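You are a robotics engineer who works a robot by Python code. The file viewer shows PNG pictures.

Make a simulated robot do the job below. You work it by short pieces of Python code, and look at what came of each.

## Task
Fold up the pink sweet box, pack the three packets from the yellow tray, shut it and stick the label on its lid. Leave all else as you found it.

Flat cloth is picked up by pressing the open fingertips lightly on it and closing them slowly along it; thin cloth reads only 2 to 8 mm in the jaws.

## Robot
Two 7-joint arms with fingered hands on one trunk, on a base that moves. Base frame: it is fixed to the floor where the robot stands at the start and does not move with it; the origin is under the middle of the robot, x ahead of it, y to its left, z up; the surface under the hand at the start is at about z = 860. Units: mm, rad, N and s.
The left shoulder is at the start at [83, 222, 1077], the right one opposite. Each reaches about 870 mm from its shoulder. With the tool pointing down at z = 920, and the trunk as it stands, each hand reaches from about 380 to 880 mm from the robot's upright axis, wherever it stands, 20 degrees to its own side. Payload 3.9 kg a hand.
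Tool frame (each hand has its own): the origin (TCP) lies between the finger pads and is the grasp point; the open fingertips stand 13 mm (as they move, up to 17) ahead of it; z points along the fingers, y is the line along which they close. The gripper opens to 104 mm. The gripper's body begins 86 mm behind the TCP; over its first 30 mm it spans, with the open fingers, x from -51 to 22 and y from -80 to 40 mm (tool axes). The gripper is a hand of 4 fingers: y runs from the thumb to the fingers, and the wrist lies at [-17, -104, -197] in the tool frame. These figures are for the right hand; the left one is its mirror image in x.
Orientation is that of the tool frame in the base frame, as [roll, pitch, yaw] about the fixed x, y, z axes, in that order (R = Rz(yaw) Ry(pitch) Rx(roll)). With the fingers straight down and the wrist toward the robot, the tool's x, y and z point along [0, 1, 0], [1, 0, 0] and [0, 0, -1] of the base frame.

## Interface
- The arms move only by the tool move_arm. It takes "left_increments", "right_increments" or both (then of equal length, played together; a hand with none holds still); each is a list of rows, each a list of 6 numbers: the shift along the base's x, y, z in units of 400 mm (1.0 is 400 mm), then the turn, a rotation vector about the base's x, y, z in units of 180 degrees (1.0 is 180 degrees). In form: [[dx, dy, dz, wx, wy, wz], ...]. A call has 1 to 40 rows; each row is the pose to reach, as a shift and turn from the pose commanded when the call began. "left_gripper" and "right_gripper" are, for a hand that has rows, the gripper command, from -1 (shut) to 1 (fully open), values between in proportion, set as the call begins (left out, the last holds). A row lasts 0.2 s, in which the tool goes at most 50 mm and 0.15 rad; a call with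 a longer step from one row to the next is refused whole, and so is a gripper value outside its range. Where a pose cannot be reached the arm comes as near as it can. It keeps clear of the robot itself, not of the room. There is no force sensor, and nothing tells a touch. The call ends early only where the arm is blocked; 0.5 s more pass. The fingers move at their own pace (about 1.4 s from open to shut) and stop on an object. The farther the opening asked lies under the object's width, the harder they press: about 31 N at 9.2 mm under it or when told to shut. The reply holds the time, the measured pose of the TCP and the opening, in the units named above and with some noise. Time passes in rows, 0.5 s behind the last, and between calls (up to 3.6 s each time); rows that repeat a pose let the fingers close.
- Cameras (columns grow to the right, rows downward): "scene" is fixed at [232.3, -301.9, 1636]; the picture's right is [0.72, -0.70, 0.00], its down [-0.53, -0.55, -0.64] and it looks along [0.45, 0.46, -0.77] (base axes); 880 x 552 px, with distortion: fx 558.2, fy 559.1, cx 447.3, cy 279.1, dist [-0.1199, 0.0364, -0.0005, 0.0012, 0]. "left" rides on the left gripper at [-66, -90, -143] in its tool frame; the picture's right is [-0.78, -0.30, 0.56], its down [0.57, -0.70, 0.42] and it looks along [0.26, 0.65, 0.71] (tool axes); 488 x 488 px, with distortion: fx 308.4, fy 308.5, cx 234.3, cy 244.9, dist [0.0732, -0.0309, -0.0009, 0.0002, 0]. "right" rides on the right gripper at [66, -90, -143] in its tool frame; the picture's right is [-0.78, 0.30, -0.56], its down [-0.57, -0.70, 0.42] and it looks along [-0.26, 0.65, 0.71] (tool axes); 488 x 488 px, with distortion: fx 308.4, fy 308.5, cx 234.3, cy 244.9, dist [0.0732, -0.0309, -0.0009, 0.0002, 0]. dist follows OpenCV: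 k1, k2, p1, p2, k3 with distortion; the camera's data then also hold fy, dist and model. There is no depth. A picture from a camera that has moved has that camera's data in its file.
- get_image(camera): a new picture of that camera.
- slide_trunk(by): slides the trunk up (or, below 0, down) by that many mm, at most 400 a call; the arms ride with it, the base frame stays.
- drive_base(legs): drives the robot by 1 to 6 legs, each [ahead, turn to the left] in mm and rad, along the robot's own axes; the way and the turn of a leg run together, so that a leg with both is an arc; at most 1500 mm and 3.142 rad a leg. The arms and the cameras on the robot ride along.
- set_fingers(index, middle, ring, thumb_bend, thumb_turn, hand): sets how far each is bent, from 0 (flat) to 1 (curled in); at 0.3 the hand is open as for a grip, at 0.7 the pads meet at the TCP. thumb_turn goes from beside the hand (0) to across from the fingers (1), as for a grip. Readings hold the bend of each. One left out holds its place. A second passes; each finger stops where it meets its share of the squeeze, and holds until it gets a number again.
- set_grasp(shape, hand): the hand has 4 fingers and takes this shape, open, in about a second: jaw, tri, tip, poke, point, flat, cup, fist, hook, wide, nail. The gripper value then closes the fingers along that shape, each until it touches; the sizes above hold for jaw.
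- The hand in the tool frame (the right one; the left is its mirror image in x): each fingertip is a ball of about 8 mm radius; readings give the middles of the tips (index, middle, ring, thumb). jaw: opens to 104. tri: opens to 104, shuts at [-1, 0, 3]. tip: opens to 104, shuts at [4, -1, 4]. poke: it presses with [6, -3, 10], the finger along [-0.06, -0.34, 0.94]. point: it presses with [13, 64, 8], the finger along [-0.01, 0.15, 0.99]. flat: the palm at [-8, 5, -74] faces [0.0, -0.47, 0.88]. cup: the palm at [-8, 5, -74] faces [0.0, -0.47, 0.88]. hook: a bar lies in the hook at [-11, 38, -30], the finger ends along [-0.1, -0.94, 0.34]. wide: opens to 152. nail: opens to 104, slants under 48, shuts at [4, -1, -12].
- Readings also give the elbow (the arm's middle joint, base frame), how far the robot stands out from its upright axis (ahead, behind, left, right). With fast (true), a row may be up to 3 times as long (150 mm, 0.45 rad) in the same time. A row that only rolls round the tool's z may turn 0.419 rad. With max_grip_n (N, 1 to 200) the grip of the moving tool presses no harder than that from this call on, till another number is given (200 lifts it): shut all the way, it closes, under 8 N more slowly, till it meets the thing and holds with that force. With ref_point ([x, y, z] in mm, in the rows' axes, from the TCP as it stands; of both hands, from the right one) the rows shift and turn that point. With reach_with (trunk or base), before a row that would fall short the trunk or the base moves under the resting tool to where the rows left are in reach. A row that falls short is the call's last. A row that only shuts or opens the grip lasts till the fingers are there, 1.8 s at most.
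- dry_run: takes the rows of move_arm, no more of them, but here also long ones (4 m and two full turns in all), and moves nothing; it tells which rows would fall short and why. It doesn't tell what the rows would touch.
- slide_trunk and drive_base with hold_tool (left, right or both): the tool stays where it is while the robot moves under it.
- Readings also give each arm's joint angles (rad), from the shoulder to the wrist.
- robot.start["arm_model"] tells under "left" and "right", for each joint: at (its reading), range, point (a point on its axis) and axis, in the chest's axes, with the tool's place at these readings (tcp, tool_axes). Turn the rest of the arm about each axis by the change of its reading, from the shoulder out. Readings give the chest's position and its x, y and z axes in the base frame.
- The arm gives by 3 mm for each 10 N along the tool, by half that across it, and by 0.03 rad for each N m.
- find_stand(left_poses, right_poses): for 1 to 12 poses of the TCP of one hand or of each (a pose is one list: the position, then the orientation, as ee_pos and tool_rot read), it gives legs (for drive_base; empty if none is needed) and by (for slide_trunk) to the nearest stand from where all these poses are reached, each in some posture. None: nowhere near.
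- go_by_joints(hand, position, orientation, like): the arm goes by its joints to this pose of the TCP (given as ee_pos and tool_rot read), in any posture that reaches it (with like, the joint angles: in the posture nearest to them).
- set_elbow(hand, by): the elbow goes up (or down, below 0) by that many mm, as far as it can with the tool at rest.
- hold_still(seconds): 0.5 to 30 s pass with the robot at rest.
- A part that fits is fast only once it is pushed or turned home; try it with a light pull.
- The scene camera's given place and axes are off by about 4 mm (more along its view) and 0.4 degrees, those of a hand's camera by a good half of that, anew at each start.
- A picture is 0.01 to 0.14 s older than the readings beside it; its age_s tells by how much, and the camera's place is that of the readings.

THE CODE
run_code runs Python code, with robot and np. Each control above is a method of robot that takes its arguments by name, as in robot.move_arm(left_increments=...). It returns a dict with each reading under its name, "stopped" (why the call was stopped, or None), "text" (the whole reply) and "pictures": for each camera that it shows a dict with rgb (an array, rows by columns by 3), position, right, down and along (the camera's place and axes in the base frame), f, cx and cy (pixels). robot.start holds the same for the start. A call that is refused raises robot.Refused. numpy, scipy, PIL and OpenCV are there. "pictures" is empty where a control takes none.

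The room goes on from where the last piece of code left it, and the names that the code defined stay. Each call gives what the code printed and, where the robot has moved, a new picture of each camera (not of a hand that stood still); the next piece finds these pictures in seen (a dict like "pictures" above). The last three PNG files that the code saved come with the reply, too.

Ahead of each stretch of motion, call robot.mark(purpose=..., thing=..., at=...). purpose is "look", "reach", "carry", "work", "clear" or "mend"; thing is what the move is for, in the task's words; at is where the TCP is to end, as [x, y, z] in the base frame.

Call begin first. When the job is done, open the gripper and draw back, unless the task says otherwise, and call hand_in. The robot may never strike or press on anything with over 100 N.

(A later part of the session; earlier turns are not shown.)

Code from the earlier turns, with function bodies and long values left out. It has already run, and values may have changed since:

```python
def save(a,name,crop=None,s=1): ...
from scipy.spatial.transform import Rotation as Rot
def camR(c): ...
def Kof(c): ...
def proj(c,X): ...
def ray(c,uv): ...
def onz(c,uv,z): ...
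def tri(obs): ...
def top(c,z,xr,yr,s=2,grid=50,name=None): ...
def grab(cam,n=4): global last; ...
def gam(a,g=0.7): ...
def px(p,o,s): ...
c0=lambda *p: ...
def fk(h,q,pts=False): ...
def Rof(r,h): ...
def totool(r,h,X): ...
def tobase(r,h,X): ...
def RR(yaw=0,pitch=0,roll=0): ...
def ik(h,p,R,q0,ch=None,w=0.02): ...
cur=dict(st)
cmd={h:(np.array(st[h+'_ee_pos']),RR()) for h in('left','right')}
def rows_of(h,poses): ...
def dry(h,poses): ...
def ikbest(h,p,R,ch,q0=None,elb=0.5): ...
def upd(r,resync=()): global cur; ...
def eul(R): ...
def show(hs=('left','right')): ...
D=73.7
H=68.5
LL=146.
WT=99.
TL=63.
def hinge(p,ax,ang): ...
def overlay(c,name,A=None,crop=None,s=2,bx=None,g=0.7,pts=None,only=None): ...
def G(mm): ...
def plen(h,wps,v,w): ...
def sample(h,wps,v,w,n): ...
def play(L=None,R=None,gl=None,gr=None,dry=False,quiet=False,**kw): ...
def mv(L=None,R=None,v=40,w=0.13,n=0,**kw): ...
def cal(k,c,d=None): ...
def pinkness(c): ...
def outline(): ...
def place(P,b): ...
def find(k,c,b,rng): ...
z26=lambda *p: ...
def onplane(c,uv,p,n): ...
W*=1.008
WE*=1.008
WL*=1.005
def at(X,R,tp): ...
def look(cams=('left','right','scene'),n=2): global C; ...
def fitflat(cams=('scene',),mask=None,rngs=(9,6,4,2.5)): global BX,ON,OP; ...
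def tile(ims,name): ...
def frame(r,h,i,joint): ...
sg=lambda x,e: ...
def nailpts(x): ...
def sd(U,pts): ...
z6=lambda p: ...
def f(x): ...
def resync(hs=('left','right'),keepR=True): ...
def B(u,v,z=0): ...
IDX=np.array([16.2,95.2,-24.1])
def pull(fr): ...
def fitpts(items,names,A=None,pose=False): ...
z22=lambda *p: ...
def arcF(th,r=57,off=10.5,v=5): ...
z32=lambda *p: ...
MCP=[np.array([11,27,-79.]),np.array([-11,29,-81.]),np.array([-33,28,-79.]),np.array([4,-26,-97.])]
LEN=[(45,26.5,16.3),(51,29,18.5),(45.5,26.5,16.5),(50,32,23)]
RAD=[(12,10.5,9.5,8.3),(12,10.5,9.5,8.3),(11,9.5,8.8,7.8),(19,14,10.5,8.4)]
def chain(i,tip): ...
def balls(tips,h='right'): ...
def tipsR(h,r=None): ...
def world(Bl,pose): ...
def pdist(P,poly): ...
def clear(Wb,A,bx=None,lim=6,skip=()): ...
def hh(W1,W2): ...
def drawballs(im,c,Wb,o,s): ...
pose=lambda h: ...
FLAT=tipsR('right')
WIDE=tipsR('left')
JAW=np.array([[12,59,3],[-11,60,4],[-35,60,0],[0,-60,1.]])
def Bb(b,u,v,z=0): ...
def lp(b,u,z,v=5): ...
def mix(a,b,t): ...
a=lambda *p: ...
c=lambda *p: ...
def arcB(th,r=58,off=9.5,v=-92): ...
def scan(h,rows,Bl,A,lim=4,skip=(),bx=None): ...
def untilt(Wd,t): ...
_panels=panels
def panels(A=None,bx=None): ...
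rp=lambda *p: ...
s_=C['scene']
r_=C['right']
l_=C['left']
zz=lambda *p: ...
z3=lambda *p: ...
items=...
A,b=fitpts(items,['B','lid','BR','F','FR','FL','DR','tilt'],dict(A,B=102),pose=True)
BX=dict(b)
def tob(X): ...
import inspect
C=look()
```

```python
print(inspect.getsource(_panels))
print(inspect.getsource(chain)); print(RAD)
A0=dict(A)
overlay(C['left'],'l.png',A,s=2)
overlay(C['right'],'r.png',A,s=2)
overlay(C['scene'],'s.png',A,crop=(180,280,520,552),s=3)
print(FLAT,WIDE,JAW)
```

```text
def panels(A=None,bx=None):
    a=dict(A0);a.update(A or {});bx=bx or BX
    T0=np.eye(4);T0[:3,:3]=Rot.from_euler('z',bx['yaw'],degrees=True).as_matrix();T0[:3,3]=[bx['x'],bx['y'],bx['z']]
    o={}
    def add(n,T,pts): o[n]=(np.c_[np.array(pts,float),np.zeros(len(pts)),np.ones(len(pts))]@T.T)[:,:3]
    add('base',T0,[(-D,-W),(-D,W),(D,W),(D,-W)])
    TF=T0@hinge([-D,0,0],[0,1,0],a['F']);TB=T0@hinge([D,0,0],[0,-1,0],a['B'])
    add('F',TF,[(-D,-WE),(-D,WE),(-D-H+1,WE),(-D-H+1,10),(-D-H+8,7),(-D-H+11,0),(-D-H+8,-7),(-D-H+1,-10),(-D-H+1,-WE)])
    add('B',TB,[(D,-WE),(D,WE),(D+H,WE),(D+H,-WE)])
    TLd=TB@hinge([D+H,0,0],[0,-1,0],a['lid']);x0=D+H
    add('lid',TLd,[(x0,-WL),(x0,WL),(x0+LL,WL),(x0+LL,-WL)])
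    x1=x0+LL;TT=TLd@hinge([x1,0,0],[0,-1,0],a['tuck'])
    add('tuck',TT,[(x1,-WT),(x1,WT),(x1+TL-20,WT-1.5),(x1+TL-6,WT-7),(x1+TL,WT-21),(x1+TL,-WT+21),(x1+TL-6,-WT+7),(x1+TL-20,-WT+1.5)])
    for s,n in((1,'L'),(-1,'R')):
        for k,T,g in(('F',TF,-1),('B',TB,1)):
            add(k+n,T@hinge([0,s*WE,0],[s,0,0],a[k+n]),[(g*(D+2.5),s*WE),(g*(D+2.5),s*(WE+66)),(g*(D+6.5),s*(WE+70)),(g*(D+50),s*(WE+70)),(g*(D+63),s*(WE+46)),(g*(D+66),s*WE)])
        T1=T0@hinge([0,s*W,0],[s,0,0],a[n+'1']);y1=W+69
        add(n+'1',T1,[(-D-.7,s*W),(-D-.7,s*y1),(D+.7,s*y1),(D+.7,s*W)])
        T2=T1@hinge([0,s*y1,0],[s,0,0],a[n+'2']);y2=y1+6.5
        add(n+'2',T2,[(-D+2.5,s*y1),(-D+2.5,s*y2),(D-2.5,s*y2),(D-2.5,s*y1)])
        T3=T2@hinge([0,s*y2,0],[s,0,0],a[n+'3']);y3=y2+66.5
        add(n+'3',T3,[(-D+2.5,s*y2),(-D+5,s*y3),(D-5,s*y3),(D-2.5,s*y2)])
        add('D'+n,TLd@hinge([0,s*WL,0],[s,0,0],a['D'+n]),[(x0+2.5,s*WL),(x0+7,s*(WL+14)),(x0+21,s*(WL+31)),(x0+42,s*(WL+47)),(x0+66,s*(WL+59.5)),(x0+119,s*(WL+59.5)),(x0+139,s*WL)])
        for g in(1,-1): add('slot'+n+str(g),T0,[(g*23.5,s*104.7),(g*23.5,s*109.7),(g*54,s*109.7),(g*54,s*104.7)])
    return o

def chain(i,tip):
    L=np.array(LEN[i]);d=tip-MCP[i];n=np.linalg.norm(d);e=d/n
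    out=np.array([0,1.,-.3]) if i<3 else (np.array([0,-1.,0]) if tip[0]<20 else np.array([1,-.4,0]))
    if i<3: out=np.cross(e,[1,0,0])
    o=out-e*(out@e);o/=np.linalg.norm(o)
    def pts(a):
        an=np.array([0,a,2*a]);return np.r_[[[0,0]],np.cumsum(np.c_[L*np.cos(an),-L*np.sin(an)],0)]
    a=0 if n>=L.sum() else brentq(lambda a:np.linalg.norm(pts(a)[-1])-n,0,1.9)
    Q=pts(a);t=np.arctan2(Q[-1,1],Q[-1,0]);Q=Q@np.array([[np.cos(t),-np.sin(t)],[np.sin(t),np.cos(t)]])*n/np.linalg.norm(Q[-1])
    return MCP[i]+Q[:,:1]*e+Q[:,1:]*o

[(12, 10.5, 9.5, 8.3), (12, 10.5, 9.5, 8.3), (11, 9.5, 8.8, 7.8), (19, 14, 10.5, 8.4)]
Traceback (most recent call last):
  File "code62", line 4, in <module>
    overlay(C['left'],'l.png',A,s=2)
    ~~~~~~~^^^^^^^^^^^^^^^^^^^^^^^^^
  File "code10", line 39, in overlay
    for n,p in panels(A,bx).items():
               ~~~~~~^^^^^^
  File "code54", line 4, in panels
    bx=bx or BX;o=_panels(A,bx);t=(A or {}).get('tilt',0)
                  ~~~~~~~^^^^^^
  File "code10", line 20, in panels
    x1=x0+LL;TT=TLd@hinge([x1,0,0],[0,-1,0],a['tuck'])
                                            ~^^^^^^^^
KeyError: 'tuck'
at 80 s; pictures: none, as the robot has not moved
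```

```python
A0={k:0. for k in 'F B FL FR BL BR L1 L2 L3 R1 R2 R3 lid tuck DL DR'.split()}
overlay(C['left'],'l.png',A,s=2)
overlay(C['right'],'r.png',A,s=2)
overlay(C['scene'],'s.png',A,crop=(180,280,520,552),s=3)
print(FLAT,WIDE,JAW, MCP, LEN, D,W,WE,H,WL,LL,WT,TL)
```

```text
[[ 16.2  94.9 -23.5]
 [-10.6 106.  -18.8]
 [-38.6  96.4 -24.5]
 [ 42.1  55.7 -46.9]] [[ 15.   83.2 -15.3]
 [-10.7  83.5 -12.9]
 [-36.5  82.8 -15.9]
 [  1.  -84.6 -14.4]] [[ 12.  59.   3.]
 [-11.  60.   4.]
 [-35.  60.   0.]
 [  0. -60.   1.]] [array([ 11.,  27., -79.]), array([-11.,  29., -81.]), array([-33.,  28., -79.]), array([  4., -26., -97.])] [(45, 26.5, 16.3), (51, 29, 18.5), (45.5, 26.5, 16.5), (50, 32, 23)] 73.7 115.416 111.5856 68.5 102.50999999999999 146.0 99.0 63.0
at 80 s; pictures: l.png, r.png, s.png
```

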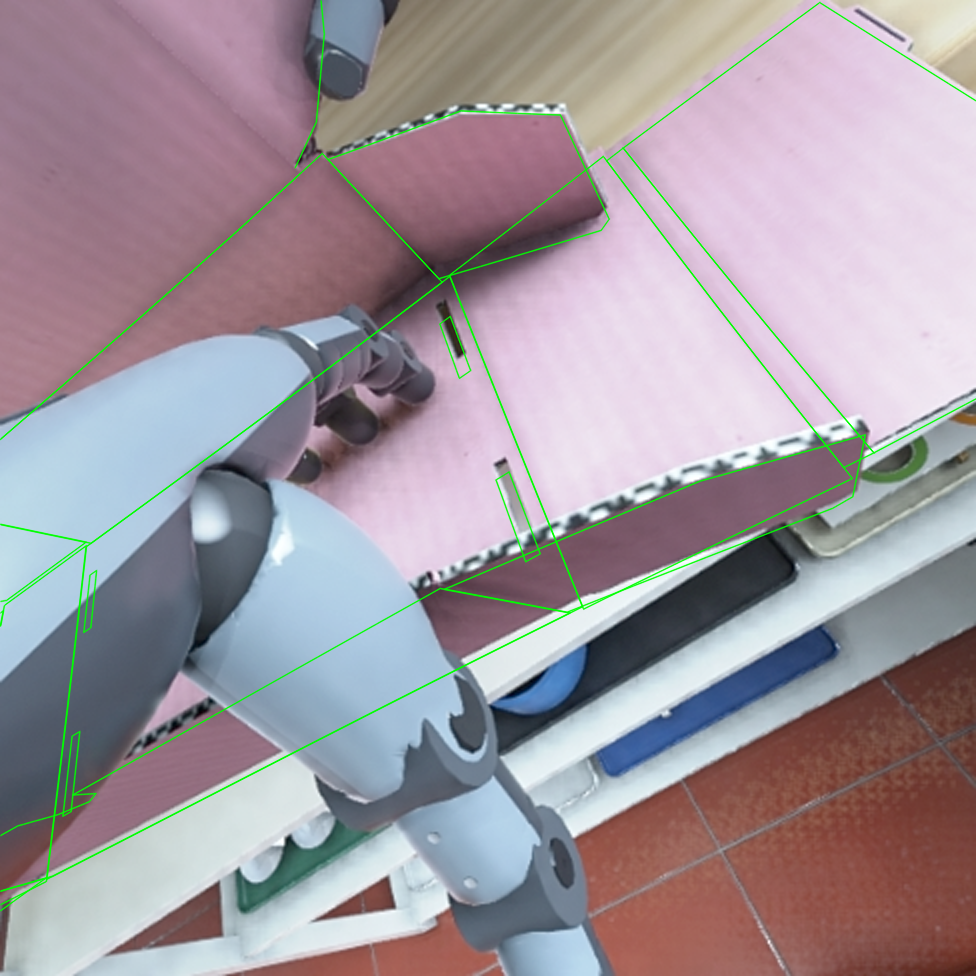

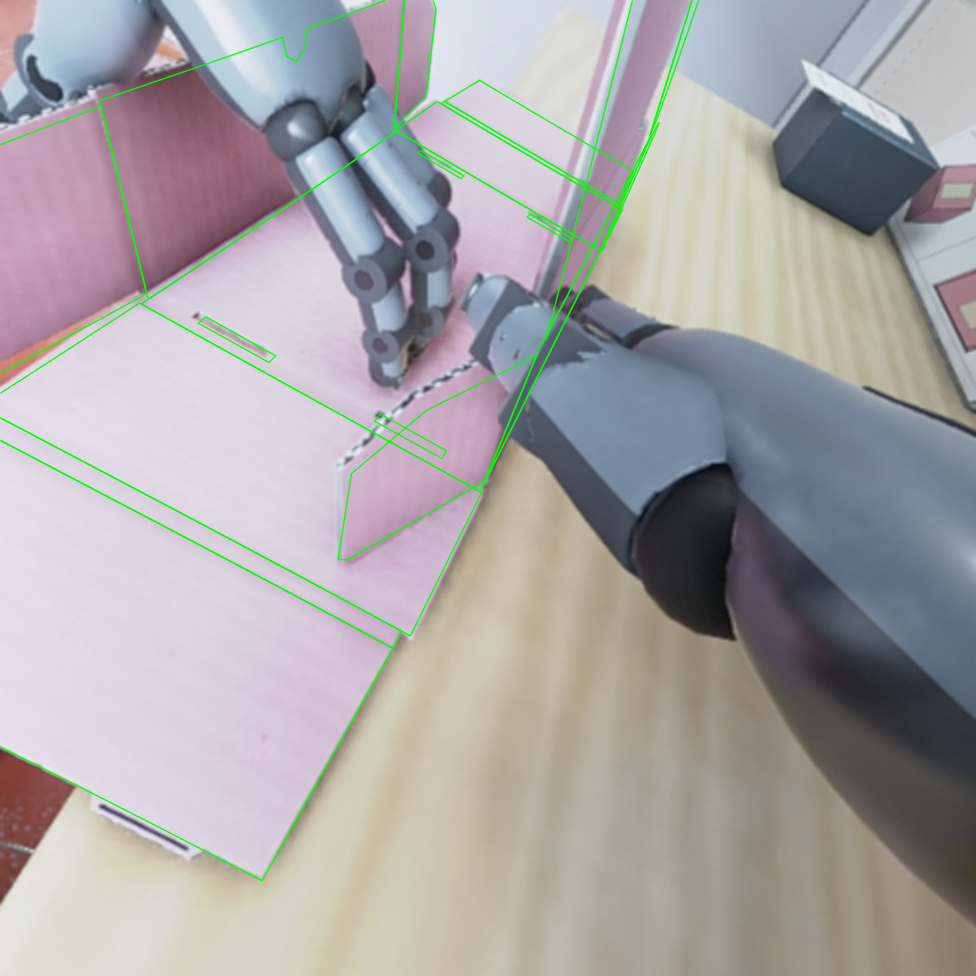

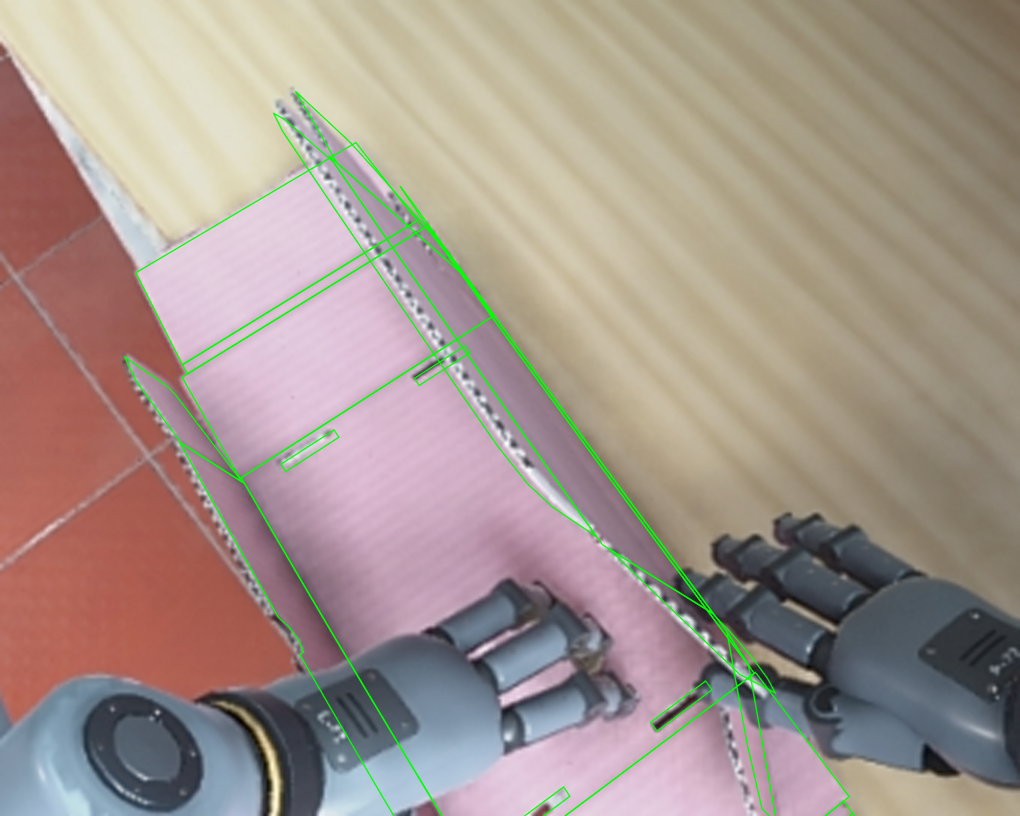

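```python
Fb=balls(FLAT,'right')
THB=np.array([42.1,55.7,-46.9])
def Rbox(): return Rot.from_euler('z',BX['yaw'],degrees=True).as_matrix()
def wallpose(th,r,v,dy,pitch,rollth=None,off=9.5):
    rollth=th if rollth is None else rollth
    R=Rbox()@Rot.from_rotvec(np.array([0,-1,0])*np.radians(rollth-90)).as_matrix()@RR(90+dy,pitch,0)
    return at(arcB(th,r,off,v),R,IDX)
print('now idx',tob(cmd['right'][0]+cmd['right'][1]@np.array(IDX)), 'thumb',tob(cmd['right'][0]+cmd['right'][1]@THB))
def wallc(X,th):
    p=tob(X);p=np.array(p).reshape(-1,3)-[D,0,-1];t=np.radians(th)
    return np.c_[p@[np.cos(t),0,np.sin(t)],p@[np.sin(t),0,-np.cos(t)],p[:,1]].round(1)
for (th,r,v,dy,pitch,e) in [(80,66,-92,-26,10,26),(80,58,-96,-26,16,26),(80,45,-100,-26,22,26),(80,45,-100,-20,22,26),(80,45,-100,-32,22,26),(90,45,-100,-10,22,12),(90,45,-100,2,22,4),(90,50,-100,2,22,4),(90,50,-100,2,28,4),(120,48,-100,2,22,3),(140,48,-100,2,22,3)]:
    p=wallpose(th,r,v,dy,pitch); Wd=world(Fb,p)
    a=dict(B=th,BR=e,F=76,FR=-4,FL=-6)
    tp=FLAT@p[1].T+p[0]
    print((th,r,v,dy,pitch,e),'thumb(r,n,v)',wallc(tp[3],th)[0],'mid',wallc(tp[1],th)[0],clear(Wd,a,lim=8))
    S,N=Wd;d=pdist(S[:,:3],panels(a)['BR'])-S[:,3]-1
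    print('      ear:',[(str(N[i]),round(float(d[i]),1)) for i in np.argsort(d)[:6]])
print([ (j['range']) for j in robot.start['arm_model']['right']['joints']] if isinstance(robot.start['arm_model']['right'],dict) and 'joints' in robot.start['arm_model']['right'] else robot.start['arm_model']['right'])
```

```text
Traceback (most recent call last):
  File "code64", line 8, in <module>
    print('now idx',tob(cmd['right'][0]+cmd['right'][1]@np.array(IDX)), 'thumb',tob(cmd['right'][0]+cmd['right'][1]@THB))
                    ~~~^^^^^^^^^^^^^^^^^^^^^^^^^^^^^^^^^^^^^^^^^^^^^^^
  File "code59", line 8, in tob
    t=np.radians(BX['yaw']);d=np.array(X)-[BX['x'],BX['y'],BX['z']];return np.c_[d[:,0]*np.cos(t)+d[:,1]*np.sin(t),-d[:,0]*np.sin(t)+d[:,1]*np.cos(t),d[:,2]].round(1)
                                                                                 ~^^^^^
IndexError: too many indices for array: array is 1-dimensional, but 2 were indexed
at 80 s; pictures: none, as the robot has not moved
```

```python
def tob(X):
    t=np.radians(BX['yaw']);d=np.array(X,float).reshape(-1,3)-[BX['x'],BX['y'],BX['z']];return np.c_[d[:,0]*np.cos(t)+d[:,1]*np.sin(t),-d[:,0]*np.sin(t)+d[:,1]*np.cos(t),d[:,2]].round(1)
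print('now idx',tob(cmd['right'][0]+cmd['right'][1]@np.array(IDX)), 'thumb',tob(cmd['right'][0]+cmd['right'][1]@THB))
def wallc(X,th):
    p=tob(X)-[D,0,-1];t=np.radians(th)
    return np.c_[p@[np.cos(t),0,np.sin(t)],p@[np.sin(t),0,-np.cos(t)],p[:,1]].round(1)
for (th,r,v,dy,pitch,e) in [(80,66,-92,-26,10,26),(80,58,-96,-26,16,26),(80,45,-100,-26,22,26),(80,45,-100,-20,22,26),(80,45,-100,-32,22,26),(90,45,-100,-10,22,12),(90,45,-100,2,22,4),(90,50,-100,2,22,4),(90,50,-100,2,28,4),(120,48,-100,2,22,3),(140,48,-100,2,22,3)]:
    p=wallpose(th,r,v,dy,pitch); Wd=world(Fb,p)
    a=dict(B=th,BR=e,F=76,FR=-4,FL=-6)
    tp=FLAT@p[1].T+p[0]
    print((th,r,v,dy,pitch,e),'thumb(r,n,v)',wallc(tp[3],th)[0],'mid',wallc(tp[1],th)[0],clear(Wd,a,lim=8))
    S,N=Wd;d=pdist(S[:,:3],panels(a)['BR'])-S[:,3]-1
    print('      ear:',[(str(N[i]),round(float(d[i]),1)) for i in np.argsort(d)[:6]])
print(robot.start['arm_model']['right'])
```

```text
now idx [[ 54.5 -93.7  51.5]] thumb [[  39.3 -135.3   79.5]]
(80, 66, -92, -26, 10, 26) thumb(r,n,v) [  81.6  -32.6 -119.2] mid [ 62.7  38.6 -93.4] {'B': ('index2', -4.8), 'lid': ('index2', -5.4), 'BR': ('index2', -0.7), 'DR': ('index1', -9.6)}
      ear: [('index2', -0.7), ('index1', -0.1), ('index2', 2.6), ('index1', 4.4), ('index2', 7.3), ('index1', 8.9)]
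(80, 58, -96, -26, 16, 26) thumb(r,n,v) [  69.   -33.2 -124.4] mid [ 55.9  38.8 -97.1] {'B': ('index2', -6.6), 'lid': ('index2', -0.3), 'BR': ('index1', -7.4), 'DR': ('index1', -1.7)}
      ear: [('index1', -7.4), ('index2', -6.3), ('index1', -5.2), ('index1', -1.8), ('index2', -1.6), ('index0', 1.8)]
(80, 45, -100, -26, 22, 26) thumb(r,n,v) [  51.3  -33.6 -129.2] mid [  44.1   38.8 -101. ] {'B': ('index2', -5.8), 'BR': ('index2', -5.9)}
      ear: [('index2', -5.9), ('index1', -5.7), ('index1', -5.5), ('index1', -5.3), ('index0', -5.1), ('index0', -4.9)]
(80, 45, -100, -20, 22, 26) thumb(r,n,v) [  51.3  -30.3 -133.6] mid [ 44.1  38.8 -97.9] {'B': ('index2', -4.2), 'BR': ('thumb1', -5.1)}
      ear: [('thumb1', -5.1), ('index2', -4.3), ('thumb1', -3.8), ('index1', -3.2), ('index2', -3.2), ('index1', -2.2)]
(80, 45, -100, -32, 22, 26) thumb(r,n,v) [  51.4  -36.4 -124.6] mid [  44.2   38.6 -104. ] {'B': ('index2', -7.4), 'BR': ('index0', -11.0)}
      ear: [('index0', -11.0), ('index0', -10.3), ('index1', -9.6), ('index1', -8.9), ('index0', -8.5), ('index1', -8.2)]
(90, 45, -100, -10, 22, 12) thumb(r,n,v) [  51.3  -23.8 -140. ] mid [ 44.1  38.  -92.8] {'B': ('index2', -1.8), 'BR': ('thumb1', -3.0)}
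      ear: [('thumb1', -3.0), ('index2', -2.1), ('index2', -1.7), ('index1', -1.6), ('thumb1', -1.5), ('index1', -1.1)]
(90, 45, -100, 2, 22, 4) thumb(r,n,v) [  51.3  -14.8 -146. ] mid [ 44.1  35.9 -87.1] {'B': ('indexT', 0.2), 'BR': ('thumb1', -8.1)}
      ear: [('thumb1', -8.1), ('thumb1', -4.6), ('thumb2', -3.4), ('thumb2', -1.3), ('index2', 0.5), ('index2', 0.8)]
(90, 50, -100, 2, 22, 4) thumb(r,n,v) [  56.3  -14.8 -146. ] mid [ 49.1  35.9 -87.1] {'B': ('indexT', 0.2), 'BR': ('thumb1', -4.7)}
      ear: [('thumb1', -4.7), ('thumb2', -3.3), ('thumb2', -1.3), ('thumb1', -0.8), ('index2', 0.5), ('index2', 0.8)]
(90, 50, -100, 2, 28, 4) thumb(r,n,v) [  51.6  -14.8 -146.5] mid [ 50.4  35.9 -87. ] {'B': ('indexT', 0.2), 'BR': ('thumb1', -9.0)}
      ear: [('thumb1', -9.0), ('thumb1', -5.8), ('thumb2', -3.5), ('thumb2', -1.3), ('index2', 0.5), ('thumb2', 0.8)]
(120, 48, -100, 2, 22, 3) thumb(r,n,v) [  54.4  -14.8 -146. ] mid [ 47.1  35.8 -87.1] {'B': ('indexT', -0.3), 'BR': ('thumb1', -5.1)}
      ear: [('thumb1', -5.1), ('thumb1', -2.3), ('thumb2', -1.9), ('index2', -0.0), ('thumb2', 0.1), ('index2', 0.2)]
(140, 48, -100, 2, 22, 3) thumb(r,n,v) [  54.3  -14.8 -146. ] mid [ 47.2  35.9 -87.1] {'B': ('indexT', -0.6), 'BR': ('thumb1', -4.7)}
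      ear: [('thumb1', -4.7), ('thumb1', -2.0), ('thumb2', -1.6), ('index2', -0.3), ('index2', -0.1), ('thumb2', 0.4)]
{'at': [1.06587, 1.22732, -0.52569, 1.8696, -1.9429, 1.57289, -2.38848], 'range': [[-1.15192, 2.96706], [-0.40143, 2.56563], [-2.56563, 2.56563], [0.03491, 2.51327], [-2.86234, 2.86234], [-2.00713, 2.00713], [-3.00197, 3.00197]], 'point': [[69.8, -153.6, 0.1], [87.8, -219.9, 10.2], [133.3, -293.7, 6.7], [262.6, -452.2, 11.8], [347.6, -397.8, 62.6], [448.7, -194.4, 139.5], [481.8, -194.4, 95.6]], 'axis': [[-0.0001, -0.9553, 0.2955], [-0.4837, -0.2586, -0.8362], [0.5251, -0.8501, -0.0408], [-0.3629, -0.2671, 0.8927], [0.5811, 0.684, 0.4409], [-0.5466, 0.7294, -0.4113], [0.6018, 0.0006, -0.7987]], 'slides': [False, False, False, False, False, False, False], 'tcp': [553.1, -177.5, -57.1], 'tool_axes': [[-0.0005, 1.0, 0.0003], [1.0, 0.0005, -0.0001], [-0.0001, 0.0003, -1.0]]}
at 80 s; pictures: none, as the robot has not moved
```

```python
robot.mark(purpose='mend',thing='right back ear of the pink sweet box',at=[float(x) for x in wallpose(86,44,-98,0,15)[0].round(0)])
r=robot.set_fingers(hand='right',thumb_bend=0.0); upd(r); show()
print(tob(tobase(cur,'right',cur['right_fingertips'])))
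```

```text
t 81.0 stopped None chest [-180.0, 0.1, 1222.9]
left [249.0, -67.5, 865.0] err [ 1.1 -3.9 13.2] [-0.006 -0.083  0.004] gap 152.0 wide q [0.84, 0.48, -1.44, 2.04, 0.26, -1.62, 1.68]
    tips [[-14.7, 82.1, -14.0], [10.7, 82.5, -14.3], [37.1, 82.5, -16.4], [-0.1, -83.6, -14.6]] bend [0.14, 0.16, 0.13, 0.0, 0.96]
    base [[331.3, -83.5, 875.9], [332.2, -58.2, 876.1], [332.7, -31.7, 878.1], [166.0, -66.1, 882.8]]
right [379.0, -184.3, 892.8] err [ 1.5 -0.2  5.4] [ 0.015  0.007 -0.043] gap 119.5 fingers q [0.91, 0.91, -1.05, 1.03, -1.07, 1.36, 1.78]
    tips [[17.2, 101.7, -33.7], [-10.7, 106.3, -19.6], [-39.3, 96.4, -23.6], [100.2, 1.0, -64.0]] bend [0.0, 0.0, 0.0, 0.0, 0.01]
    base [[374.5, -82.9, 931.1], [398.5, -79.0, 911.0], [426.8, -90.1, 908.1], [296.4, -181.0, 978.3]]
[[  61.   -86.8   68.1]
 [  84.4  -80.1   48. ]
 [ 113.9  -87.6   45.1]
 [  -4.5 -193.7  115.3]]
at 81 s; pictures: scene, right
```

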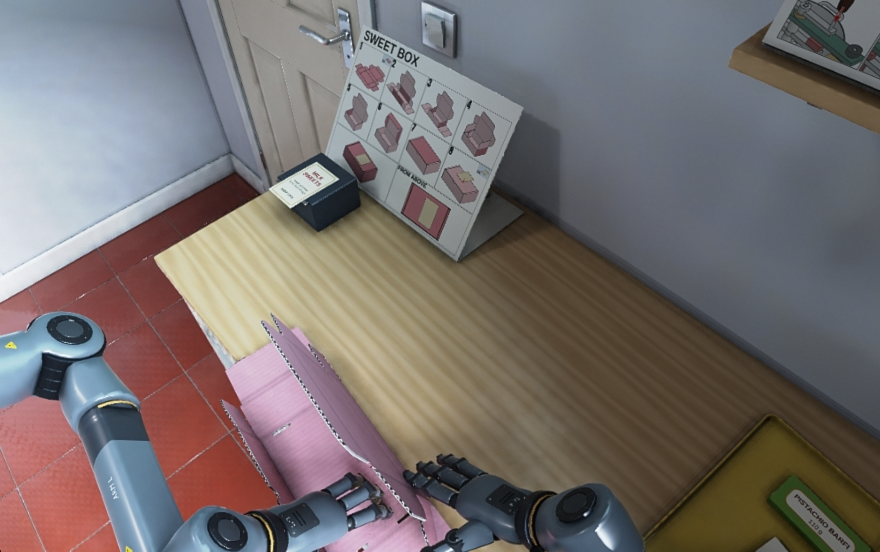

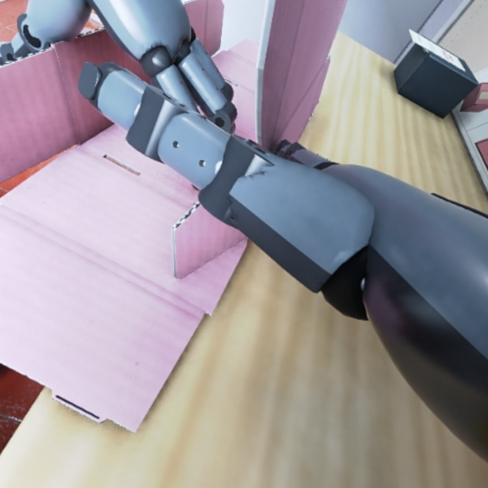

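```python
C=look()
a=dict(A,B=101,BR=24,tilt=3)
overlay(C['left'],'l.png',a,s=2)
overlay(C['right'],'r.png',a,s=2)
overlay(C['scene'],'s.png',a,crop=(180,280,520,552),s=3)
```

```text
at 81 s; pictures: l.png, r.png, s.png
```

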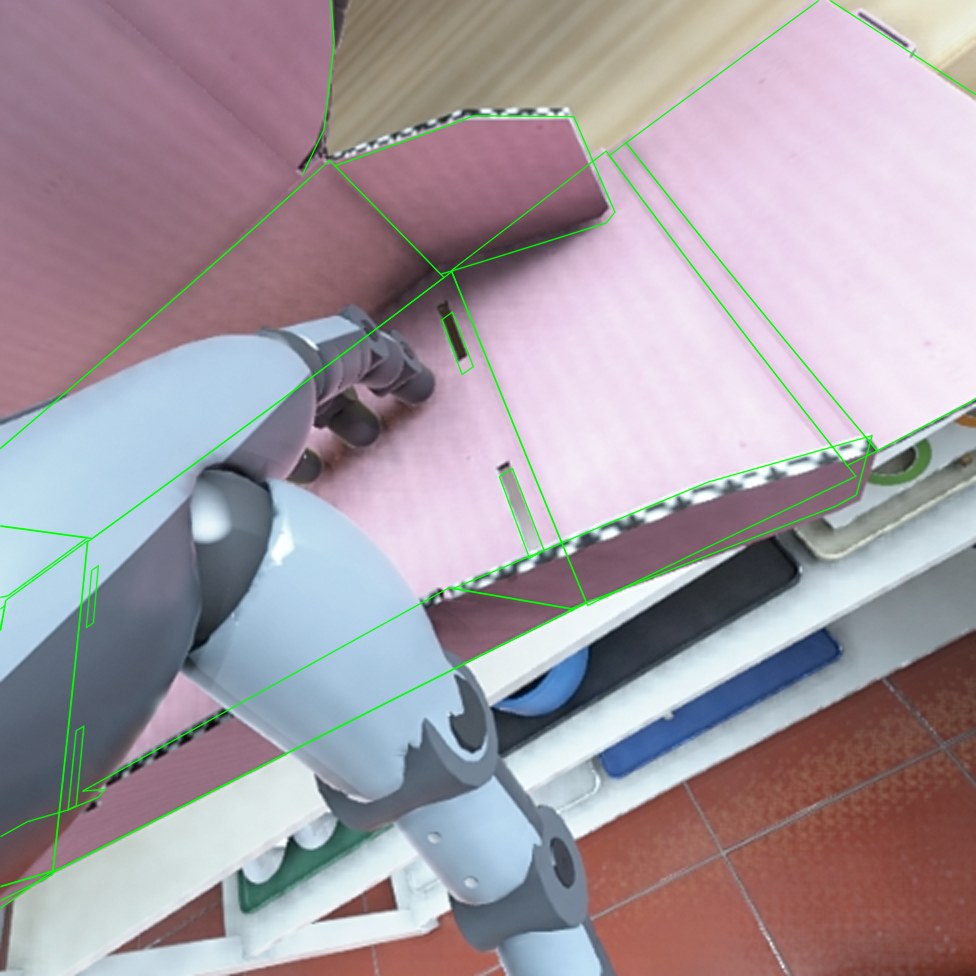

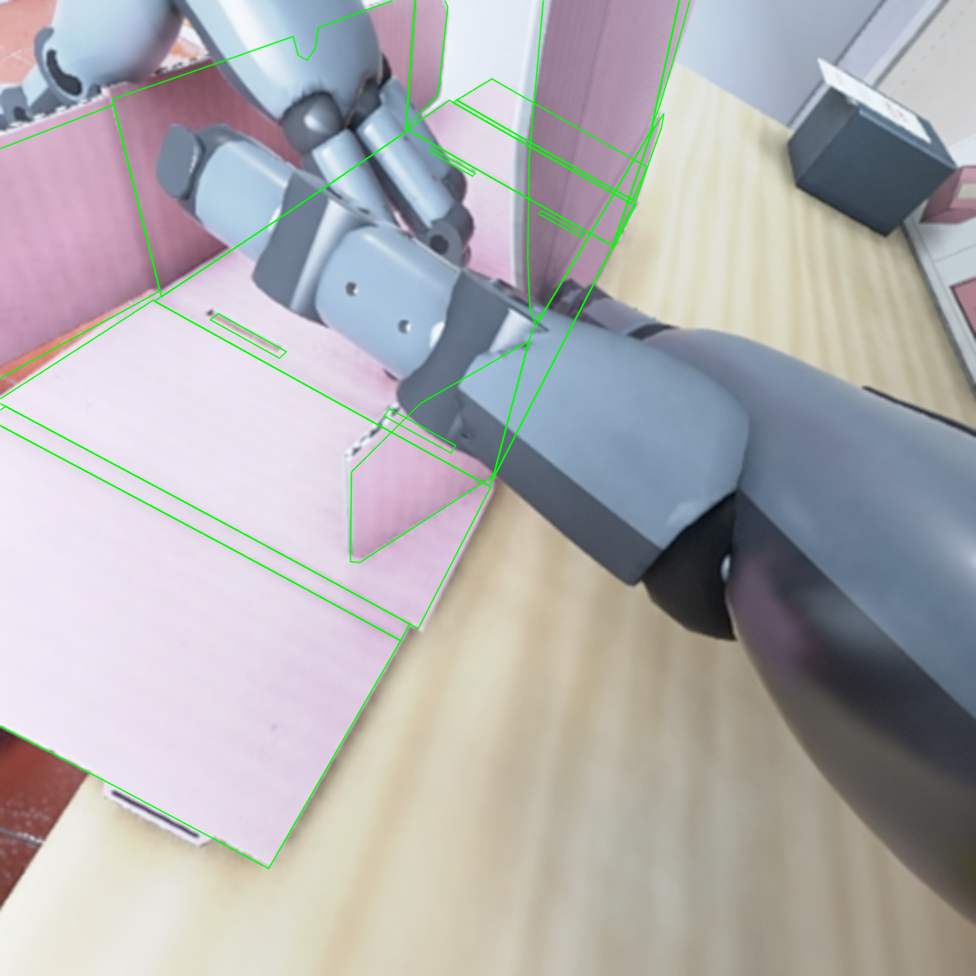

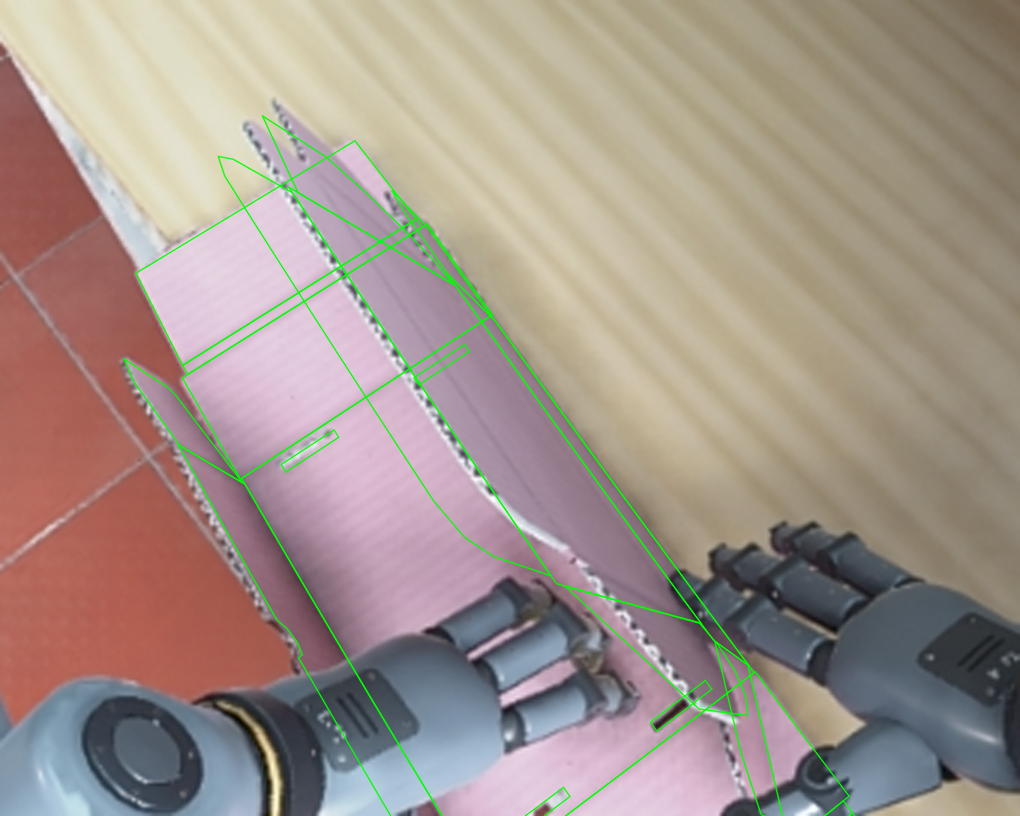

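```python
def FT(th): T=FLAT.copy();T[3]=th;return balls(T,'right')
Fo=FT([100.2,1,-64]);Fm=FT([78,37,-52]);Fm2=FT([60,49,-49])
for r_,pt in((41,15),(38,12),(44,15)):
  p=wallpose(86,r_,-98,0,pt)
  for nm,bl,e in(('open',Fo,25),('mid',Fm,25),('mid2',Fm2,15),('shut',Fb,3)):
    Wd=world(bl,p);a=dict(B=86,BR=e,F=76,FR=-4,FL=-6);S,N=Wd
    print(r_,pt,nm,clear(Wd,a,lim=8))
    if nm in('shut','mid2'): print(wallc(S[[i for i in range(len(N)) if N[i].startswith('thumb')],:3],86)[[4,5,6,7,8,9,10,11]].tolist())
p1=wallpose(86,41,-98,0,15)
rows=sample('right',[wallpose(92,52,-96,0,6,rollth=95),p1],20,0.1,4)
for p in rows: print(tob(p[0]+p[1]@np.array(IDX)))
arc=[wallpose(t,42,-98,1,15,rollth=86+(t-86)*0.85) for t in range(92,147,6)]
play(R=rows+arc,dry=True)
Wl=world(balls(tipsR('left'),'left'),pose('left'))
for t,p in zip(range(92,147,6),arc):
    a=dict(B=t,BR=3,F=76,FR=-4,FL=-6)
    print(t,hh(world(Fb,p),Wl),clear(world(Fb,p),a,lim=5,skip=('B','BR')),'LEFT',clear(Wl,a,lim=5,skip=('base','F')), ikbest('right',p[0],p[1],np.array(cur['chest position']),cur['right_joint angles']) if t in(92,116,140) else '')
```

```text
41 15 open {'B': ('index2', 0.1), 'BR': ('index2', 0.1)}
41 15 mid {'B': ('index2', 0.1), 'BR': ('thumb2', -1.1)}
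41 15 mid2 {'B': ('index2', 0.1), 'BR': ('thumb1', -4.7)}
[[69.8, 0.3, -201.6], [67.2, -5.0, -193.5], [64.5, -10.6, -184.9], [61.7, -16.3, -176.3], [59.0, -22.1, -167.7], [57.0, -26.1, -161.5], [55.0, -30.2, -155.3], [53.1, -34.3, -149.1]]
41 15 shut {'B': ('index2', 0.1), 'BR': ('thumb1', -3.2)}
[[69.0, 0.8, -201.7], [66.3, -4.5, -193.6], [63.5, -7.8, -183.9], [60.8, -11.2, -174.1], [58.0, -14.5, -164.4], [56.3, -15.2, -156.9], [54.5, -15.7, -149.5], [52.8, -16.4, -142.1]]
38 12 open {'B': ('index2', 0.1), 'BR': ('index2', 0.1)}
38 12 mid {'B': ('index2', 0.1), 'BR': ('thumb2', -0.4)}
38 12 mid2 {'B': ('index2', 0.1), 'BR': ('thumb1', -4.4)}
[[72.2, 0.4, -200.0], [69.2, -4.9, -192.0], [66.0, -10.6, -183.6], [62.8, -16.3, -175.1], [59.6, -22.0, -166.6], [57.3, -26.2, -160.5], [55.0, -30.2, -154.5], [52.7, -34.3, -148.4]]
38 12 shut {'B': ('index2', 0.1), 'BR': ('thumb1', -3.0)}
[[71.4, 0.7, -200.1], [68.3, -4.5, -192.2], [65.0, -7.9, -182.6], [61.8, -11.1, -173.0], [58.5, -14.5, -163.4], [56.4, -15.2, -156.0], [54.2, -15.7, -148.7], [52.1, -16.4, -141.4]]
44 15 open {'B': ('index2', 0.1), 'BR': ('index2', 0.1)}
44 15 mid {'B': ('index2', 0.1), 'BR': ('index2', 0.1)}
44 15 mid2 {'B': ('index2', 0.1), 'BR': ('thumb2', -3.2)}
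[[72.8, 0.3, -201.6], [70.2, -5.0, -193.5], [67.5, -10.6, -184.9], [64.7, -16.4, -176.3], [62.0, -22.1, -167.7], [60.0, -26.2, -161.5], [58.0, -30.2, -155.3], [56.1, -34.3, -149.1]]
44 15 shut {'B': ('index2', 0.1), 'BR': ('thumb1', -1.5)}
[[72.0, 0.8, -201.7], [69.4, -4.4, -193.6], [66.5, -7.9, -183.9], [63.8, -11.2, -174.1], [61.0, -14.5, -164.4], [59.3, -15.1, -156.9], [57.5, -15.8, -149.5], [55.8, -16.4, -142.1]]
[[ 65.6 -94.5  51.3]]
[[ 76.5 -95.5  51.3]]
[[ 82.7 -96.4  47.3]]
[[ 86.  -98.   39.2]]
every row is in reach
92 ('indexT', 'index2', 51.0) {} LEFT {} (array([ 0.68601346,  0.91642107, -0.91380701,  1.08701923, -0.91579871,
        1.09072013,  1.46343277]), np.float64(0.00017547599673653017), np.float64(0.0014874832384397445), np.float64(0.916409870860132))
98 ('indexT', 'index2', 46.8) {} LEFT {} 
104 ('indexT', 'index2', 42.5) {} LEFT {} 
110 ('indexT', 'index2', 38.1) {} LEFT {} 
116 ('indexT', 'index2', 33.7) {} LEFT {} (array([ 0.45275674,  0.99216044, -0.71442722,  1.38332547, -1.04540498,
        0.83307896,  1.29095433]), np.float64(0.0006118125602907137), np.float64(0.0041124829015672), np.float64(1.1299445327201054))
122 ('indexT', 'index2', 29.3) {} LEFT {} 
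128 ('indexT', 'index2', 25.0) {} LEFT {'lid': ('middle1', 3.2)} 
134 ('indexT', 'index2', 20.7) {} LEFT {'B': ('middle1', 1.2), 'lid': ('middle1', -5.7), 'tuck': ('wrist', -6.6)} 
140 ('index2', 'index2', 16.7) {} LEFT {'B': ('middle1', -5.1), 'lid': ('middle0', -11.2), 'tuck': ('wrist', -34.6), 'DR': ('palm', -5.0)} (array([ 0.1886917 ,  0.93088793, -0.49794542,  1.56687193, -1.15762461,
        0.64320202,  1.00361881]), np.float64(0.0009284021312069635), np.float64(0.006229976582344557), np.float64(0.9463980715041949))
146 ('index2', 'index2', 12.9) {} LEFT {'B': ('middle1', -9.3), 'lid': ('palm', -16.2), 'tuck': ('flange', -24.7), 'DR': ('palm', -8.6)}
at 81 s; pictures: scene
```

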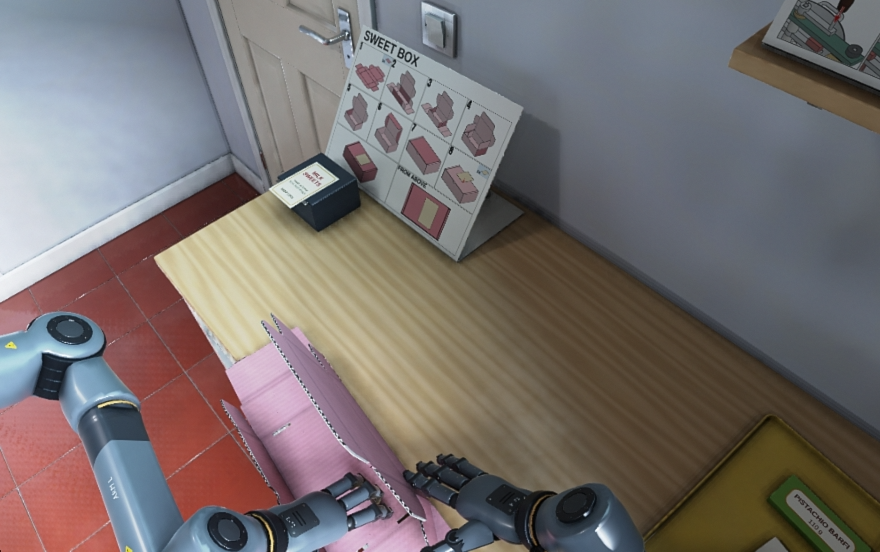

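```python
play(R=rows,quiet=True)
r=robot.set_fingers(hand='right',thumb_bend=0.31); upd(r); show()
print(tob(tobase(cur,'right',cur['right_fingertips'])))
C=look()
a=dict(A,B=85,BR=6,tilt=0,lid=0,F=76)
overlay(C['left'],'l.png',a,s=2)
overlay(C['right'],'r.png',a,s=2)
overlay(C['scene'],'s.png',a,crop=(180,280,520,552),s=3)
```

```text
t 83.3 stopped None chest [-180.4, 0.3, 1222.7]
left [248.3, -67.5, 864.4] err [ 0.4 -3.9 12.6] [-0.006 -0.057  0.001] gap 151.3 wide q [0.86, 0.49, -1.44, 2.04, 0.31, -1.61, 1.68]
    tips [[-14.7, 82.1, -14.0], [11.5, 83.6, -13.4], [37.1, 82.5, -16.4], [-0.5, -84.0, -14.1]] bend [0.14, 0.16, 0.13, 0.0, 0.96]
    base [[330.8, -83.8, 873.1], [332.8, -57.6, 872.3], [332.4, -32.0, 875.3], [165.4, -66.3, 883.9]]
right [400.9, -183.0, 853.3] err [ 0.6  0.7 -0. ] [ 0.002 -0.007 -0.   ] gap 150.0 fingers q [0.69, 0.87, -0.88, 1.02, -0.95, 1.16, 1.52]
    tips [[16.7, 99.8, -30.0], [-10.7, 106.3, -19.6], [-39.3, 96.4, -23.6], [108.1, -29.0, -78.0]] bend [0.0, 0.0, 0.0, 0.3, 0.01]
    base [[398.5, -93.6, 909.3], [426.2, -87.9, 899.3], [453.4, -101.9, 898.7], [292.2, -218.5, 927.7]]
[[  86.2  -94.5   46.3]
 [ 113.   -85.5   36.3]
 [ 141.6  -96.1   35.7]
 [  -4.2 -231.4   64.7]]
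at 83 s; pictures: scene, right, l.png, r.png, s.png
```

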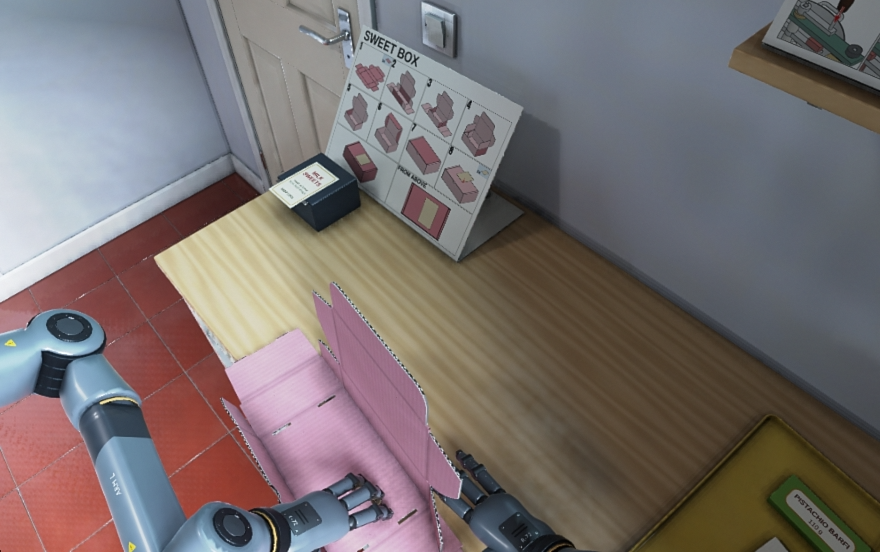

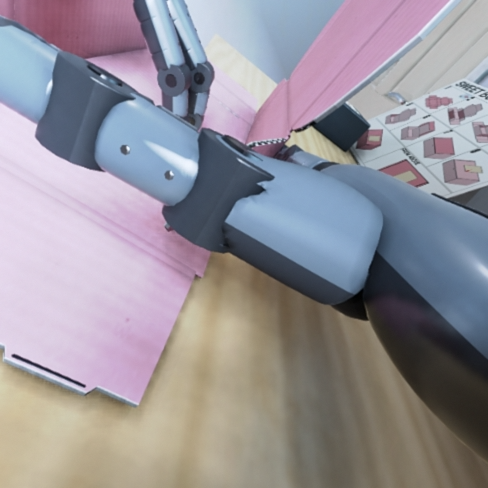

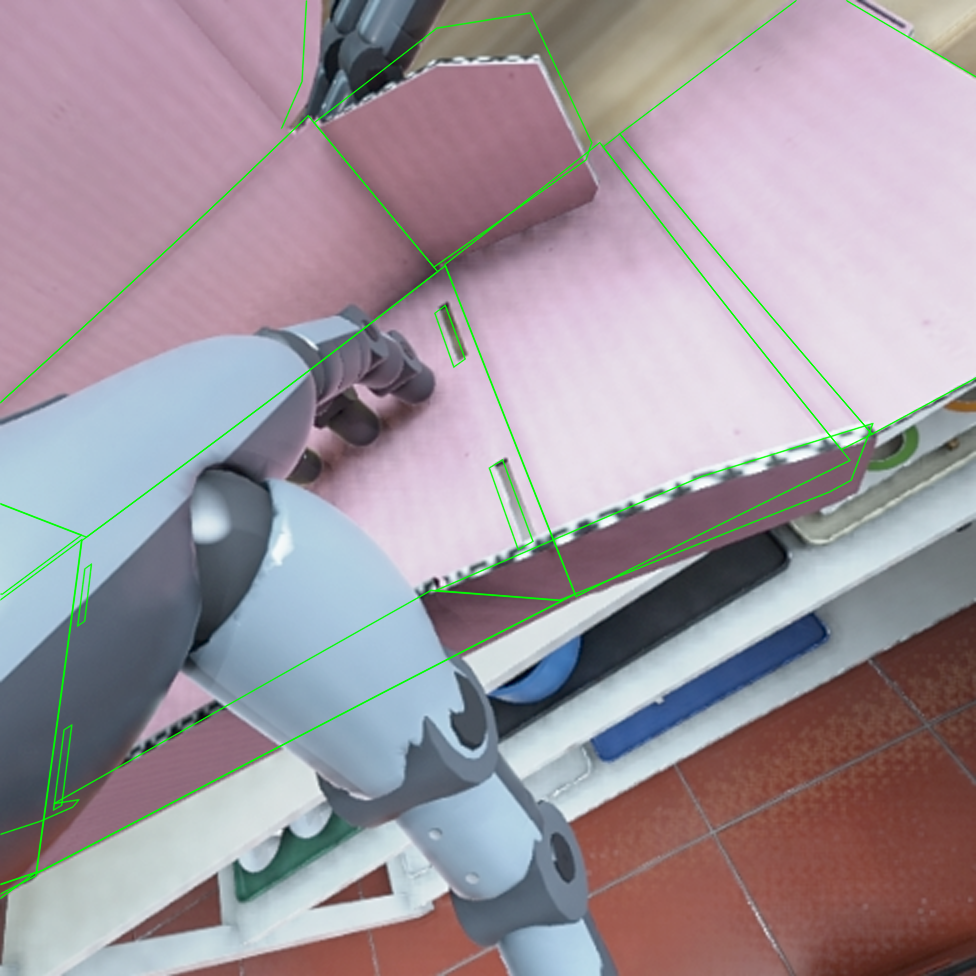

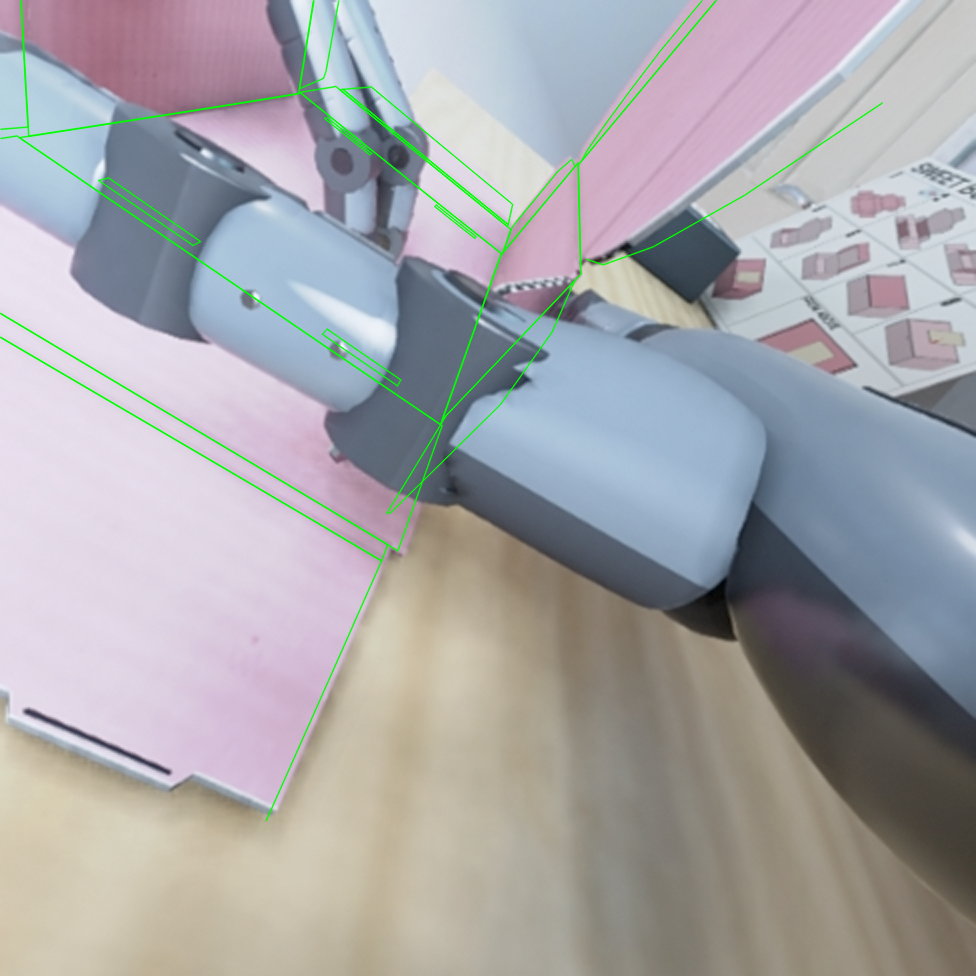

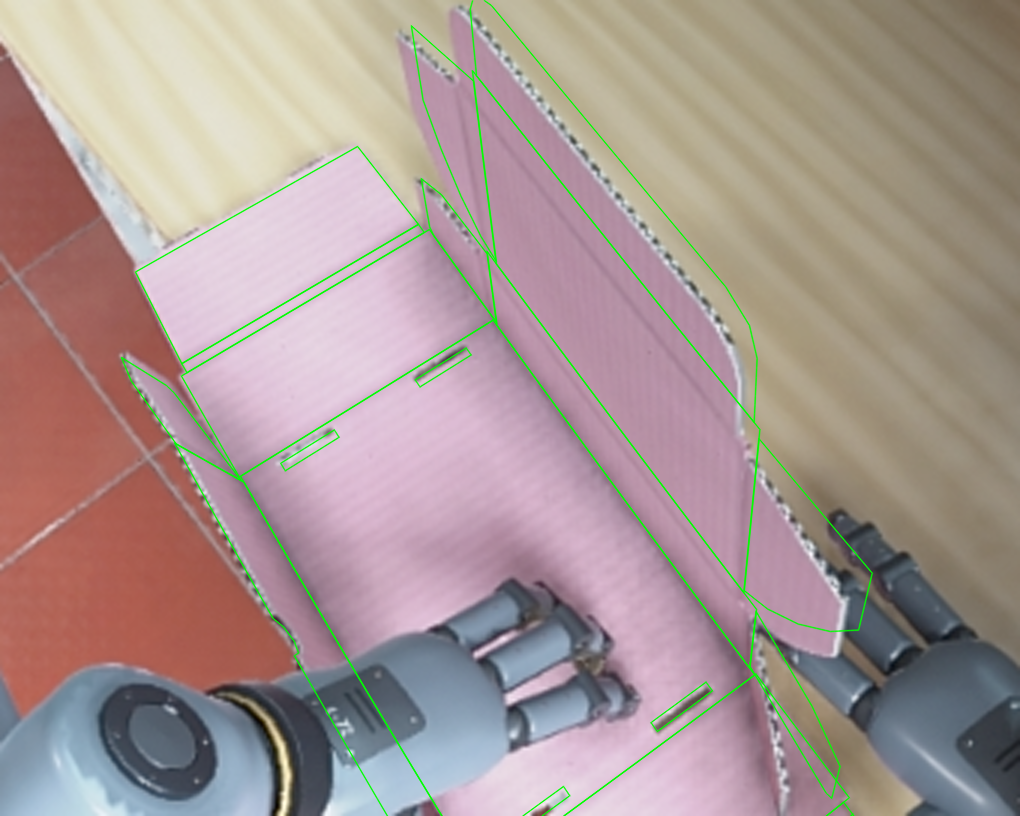

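```python
r=robot.set_grasp(hand='right',shape='flat'); upd(r); show(['right'])
print(tob(tobase(cur,'right',cur['right_fingertips'])))
C=look()
a=dict(A,B=85,BR=6,tilt=0,lid=0,F=76)
overlay(C['left'],'l.png',a,s=2,only=['B','BR','R1'])
overlay(C['right'],'r.png',a,s=2,only=['B','BR','R1'])
```

```text
t 84.2 stopped None chest [-180.3, 0.3, 1222.7]
right [401.1, -183.0, 853.4] err [0.8 0.7 0.1] [ 0.002 -0.007 -0.002] gap 95.9 flat q [0.69, 0.87, -0.88, 1.02, -0.95, 1.16, 1.53]
    tips [[16.3, 92.4, -22.1], [-10.7, 106.3, -19.6], [-39.3, 96.4, -23.6], [43.4, 54.9, -46.7]] bend [0.02, 0.0, 0.0, 0.33, 0.0]
    base [[398.1, -98.6, 899.8], [426.6, -87.9, 899.4], [453.7, -102.0, 898.8], [366.9, -137.7, 915.4]]
[[  86.4  -99.5   36.8]
 [ 113.4  -85.5   36.4]
 [ 142.   -96.2   35.8]
 [  60.1 -142.1   52.4]]
at 84 s; pictures: scene, right, l.png, r.png
```

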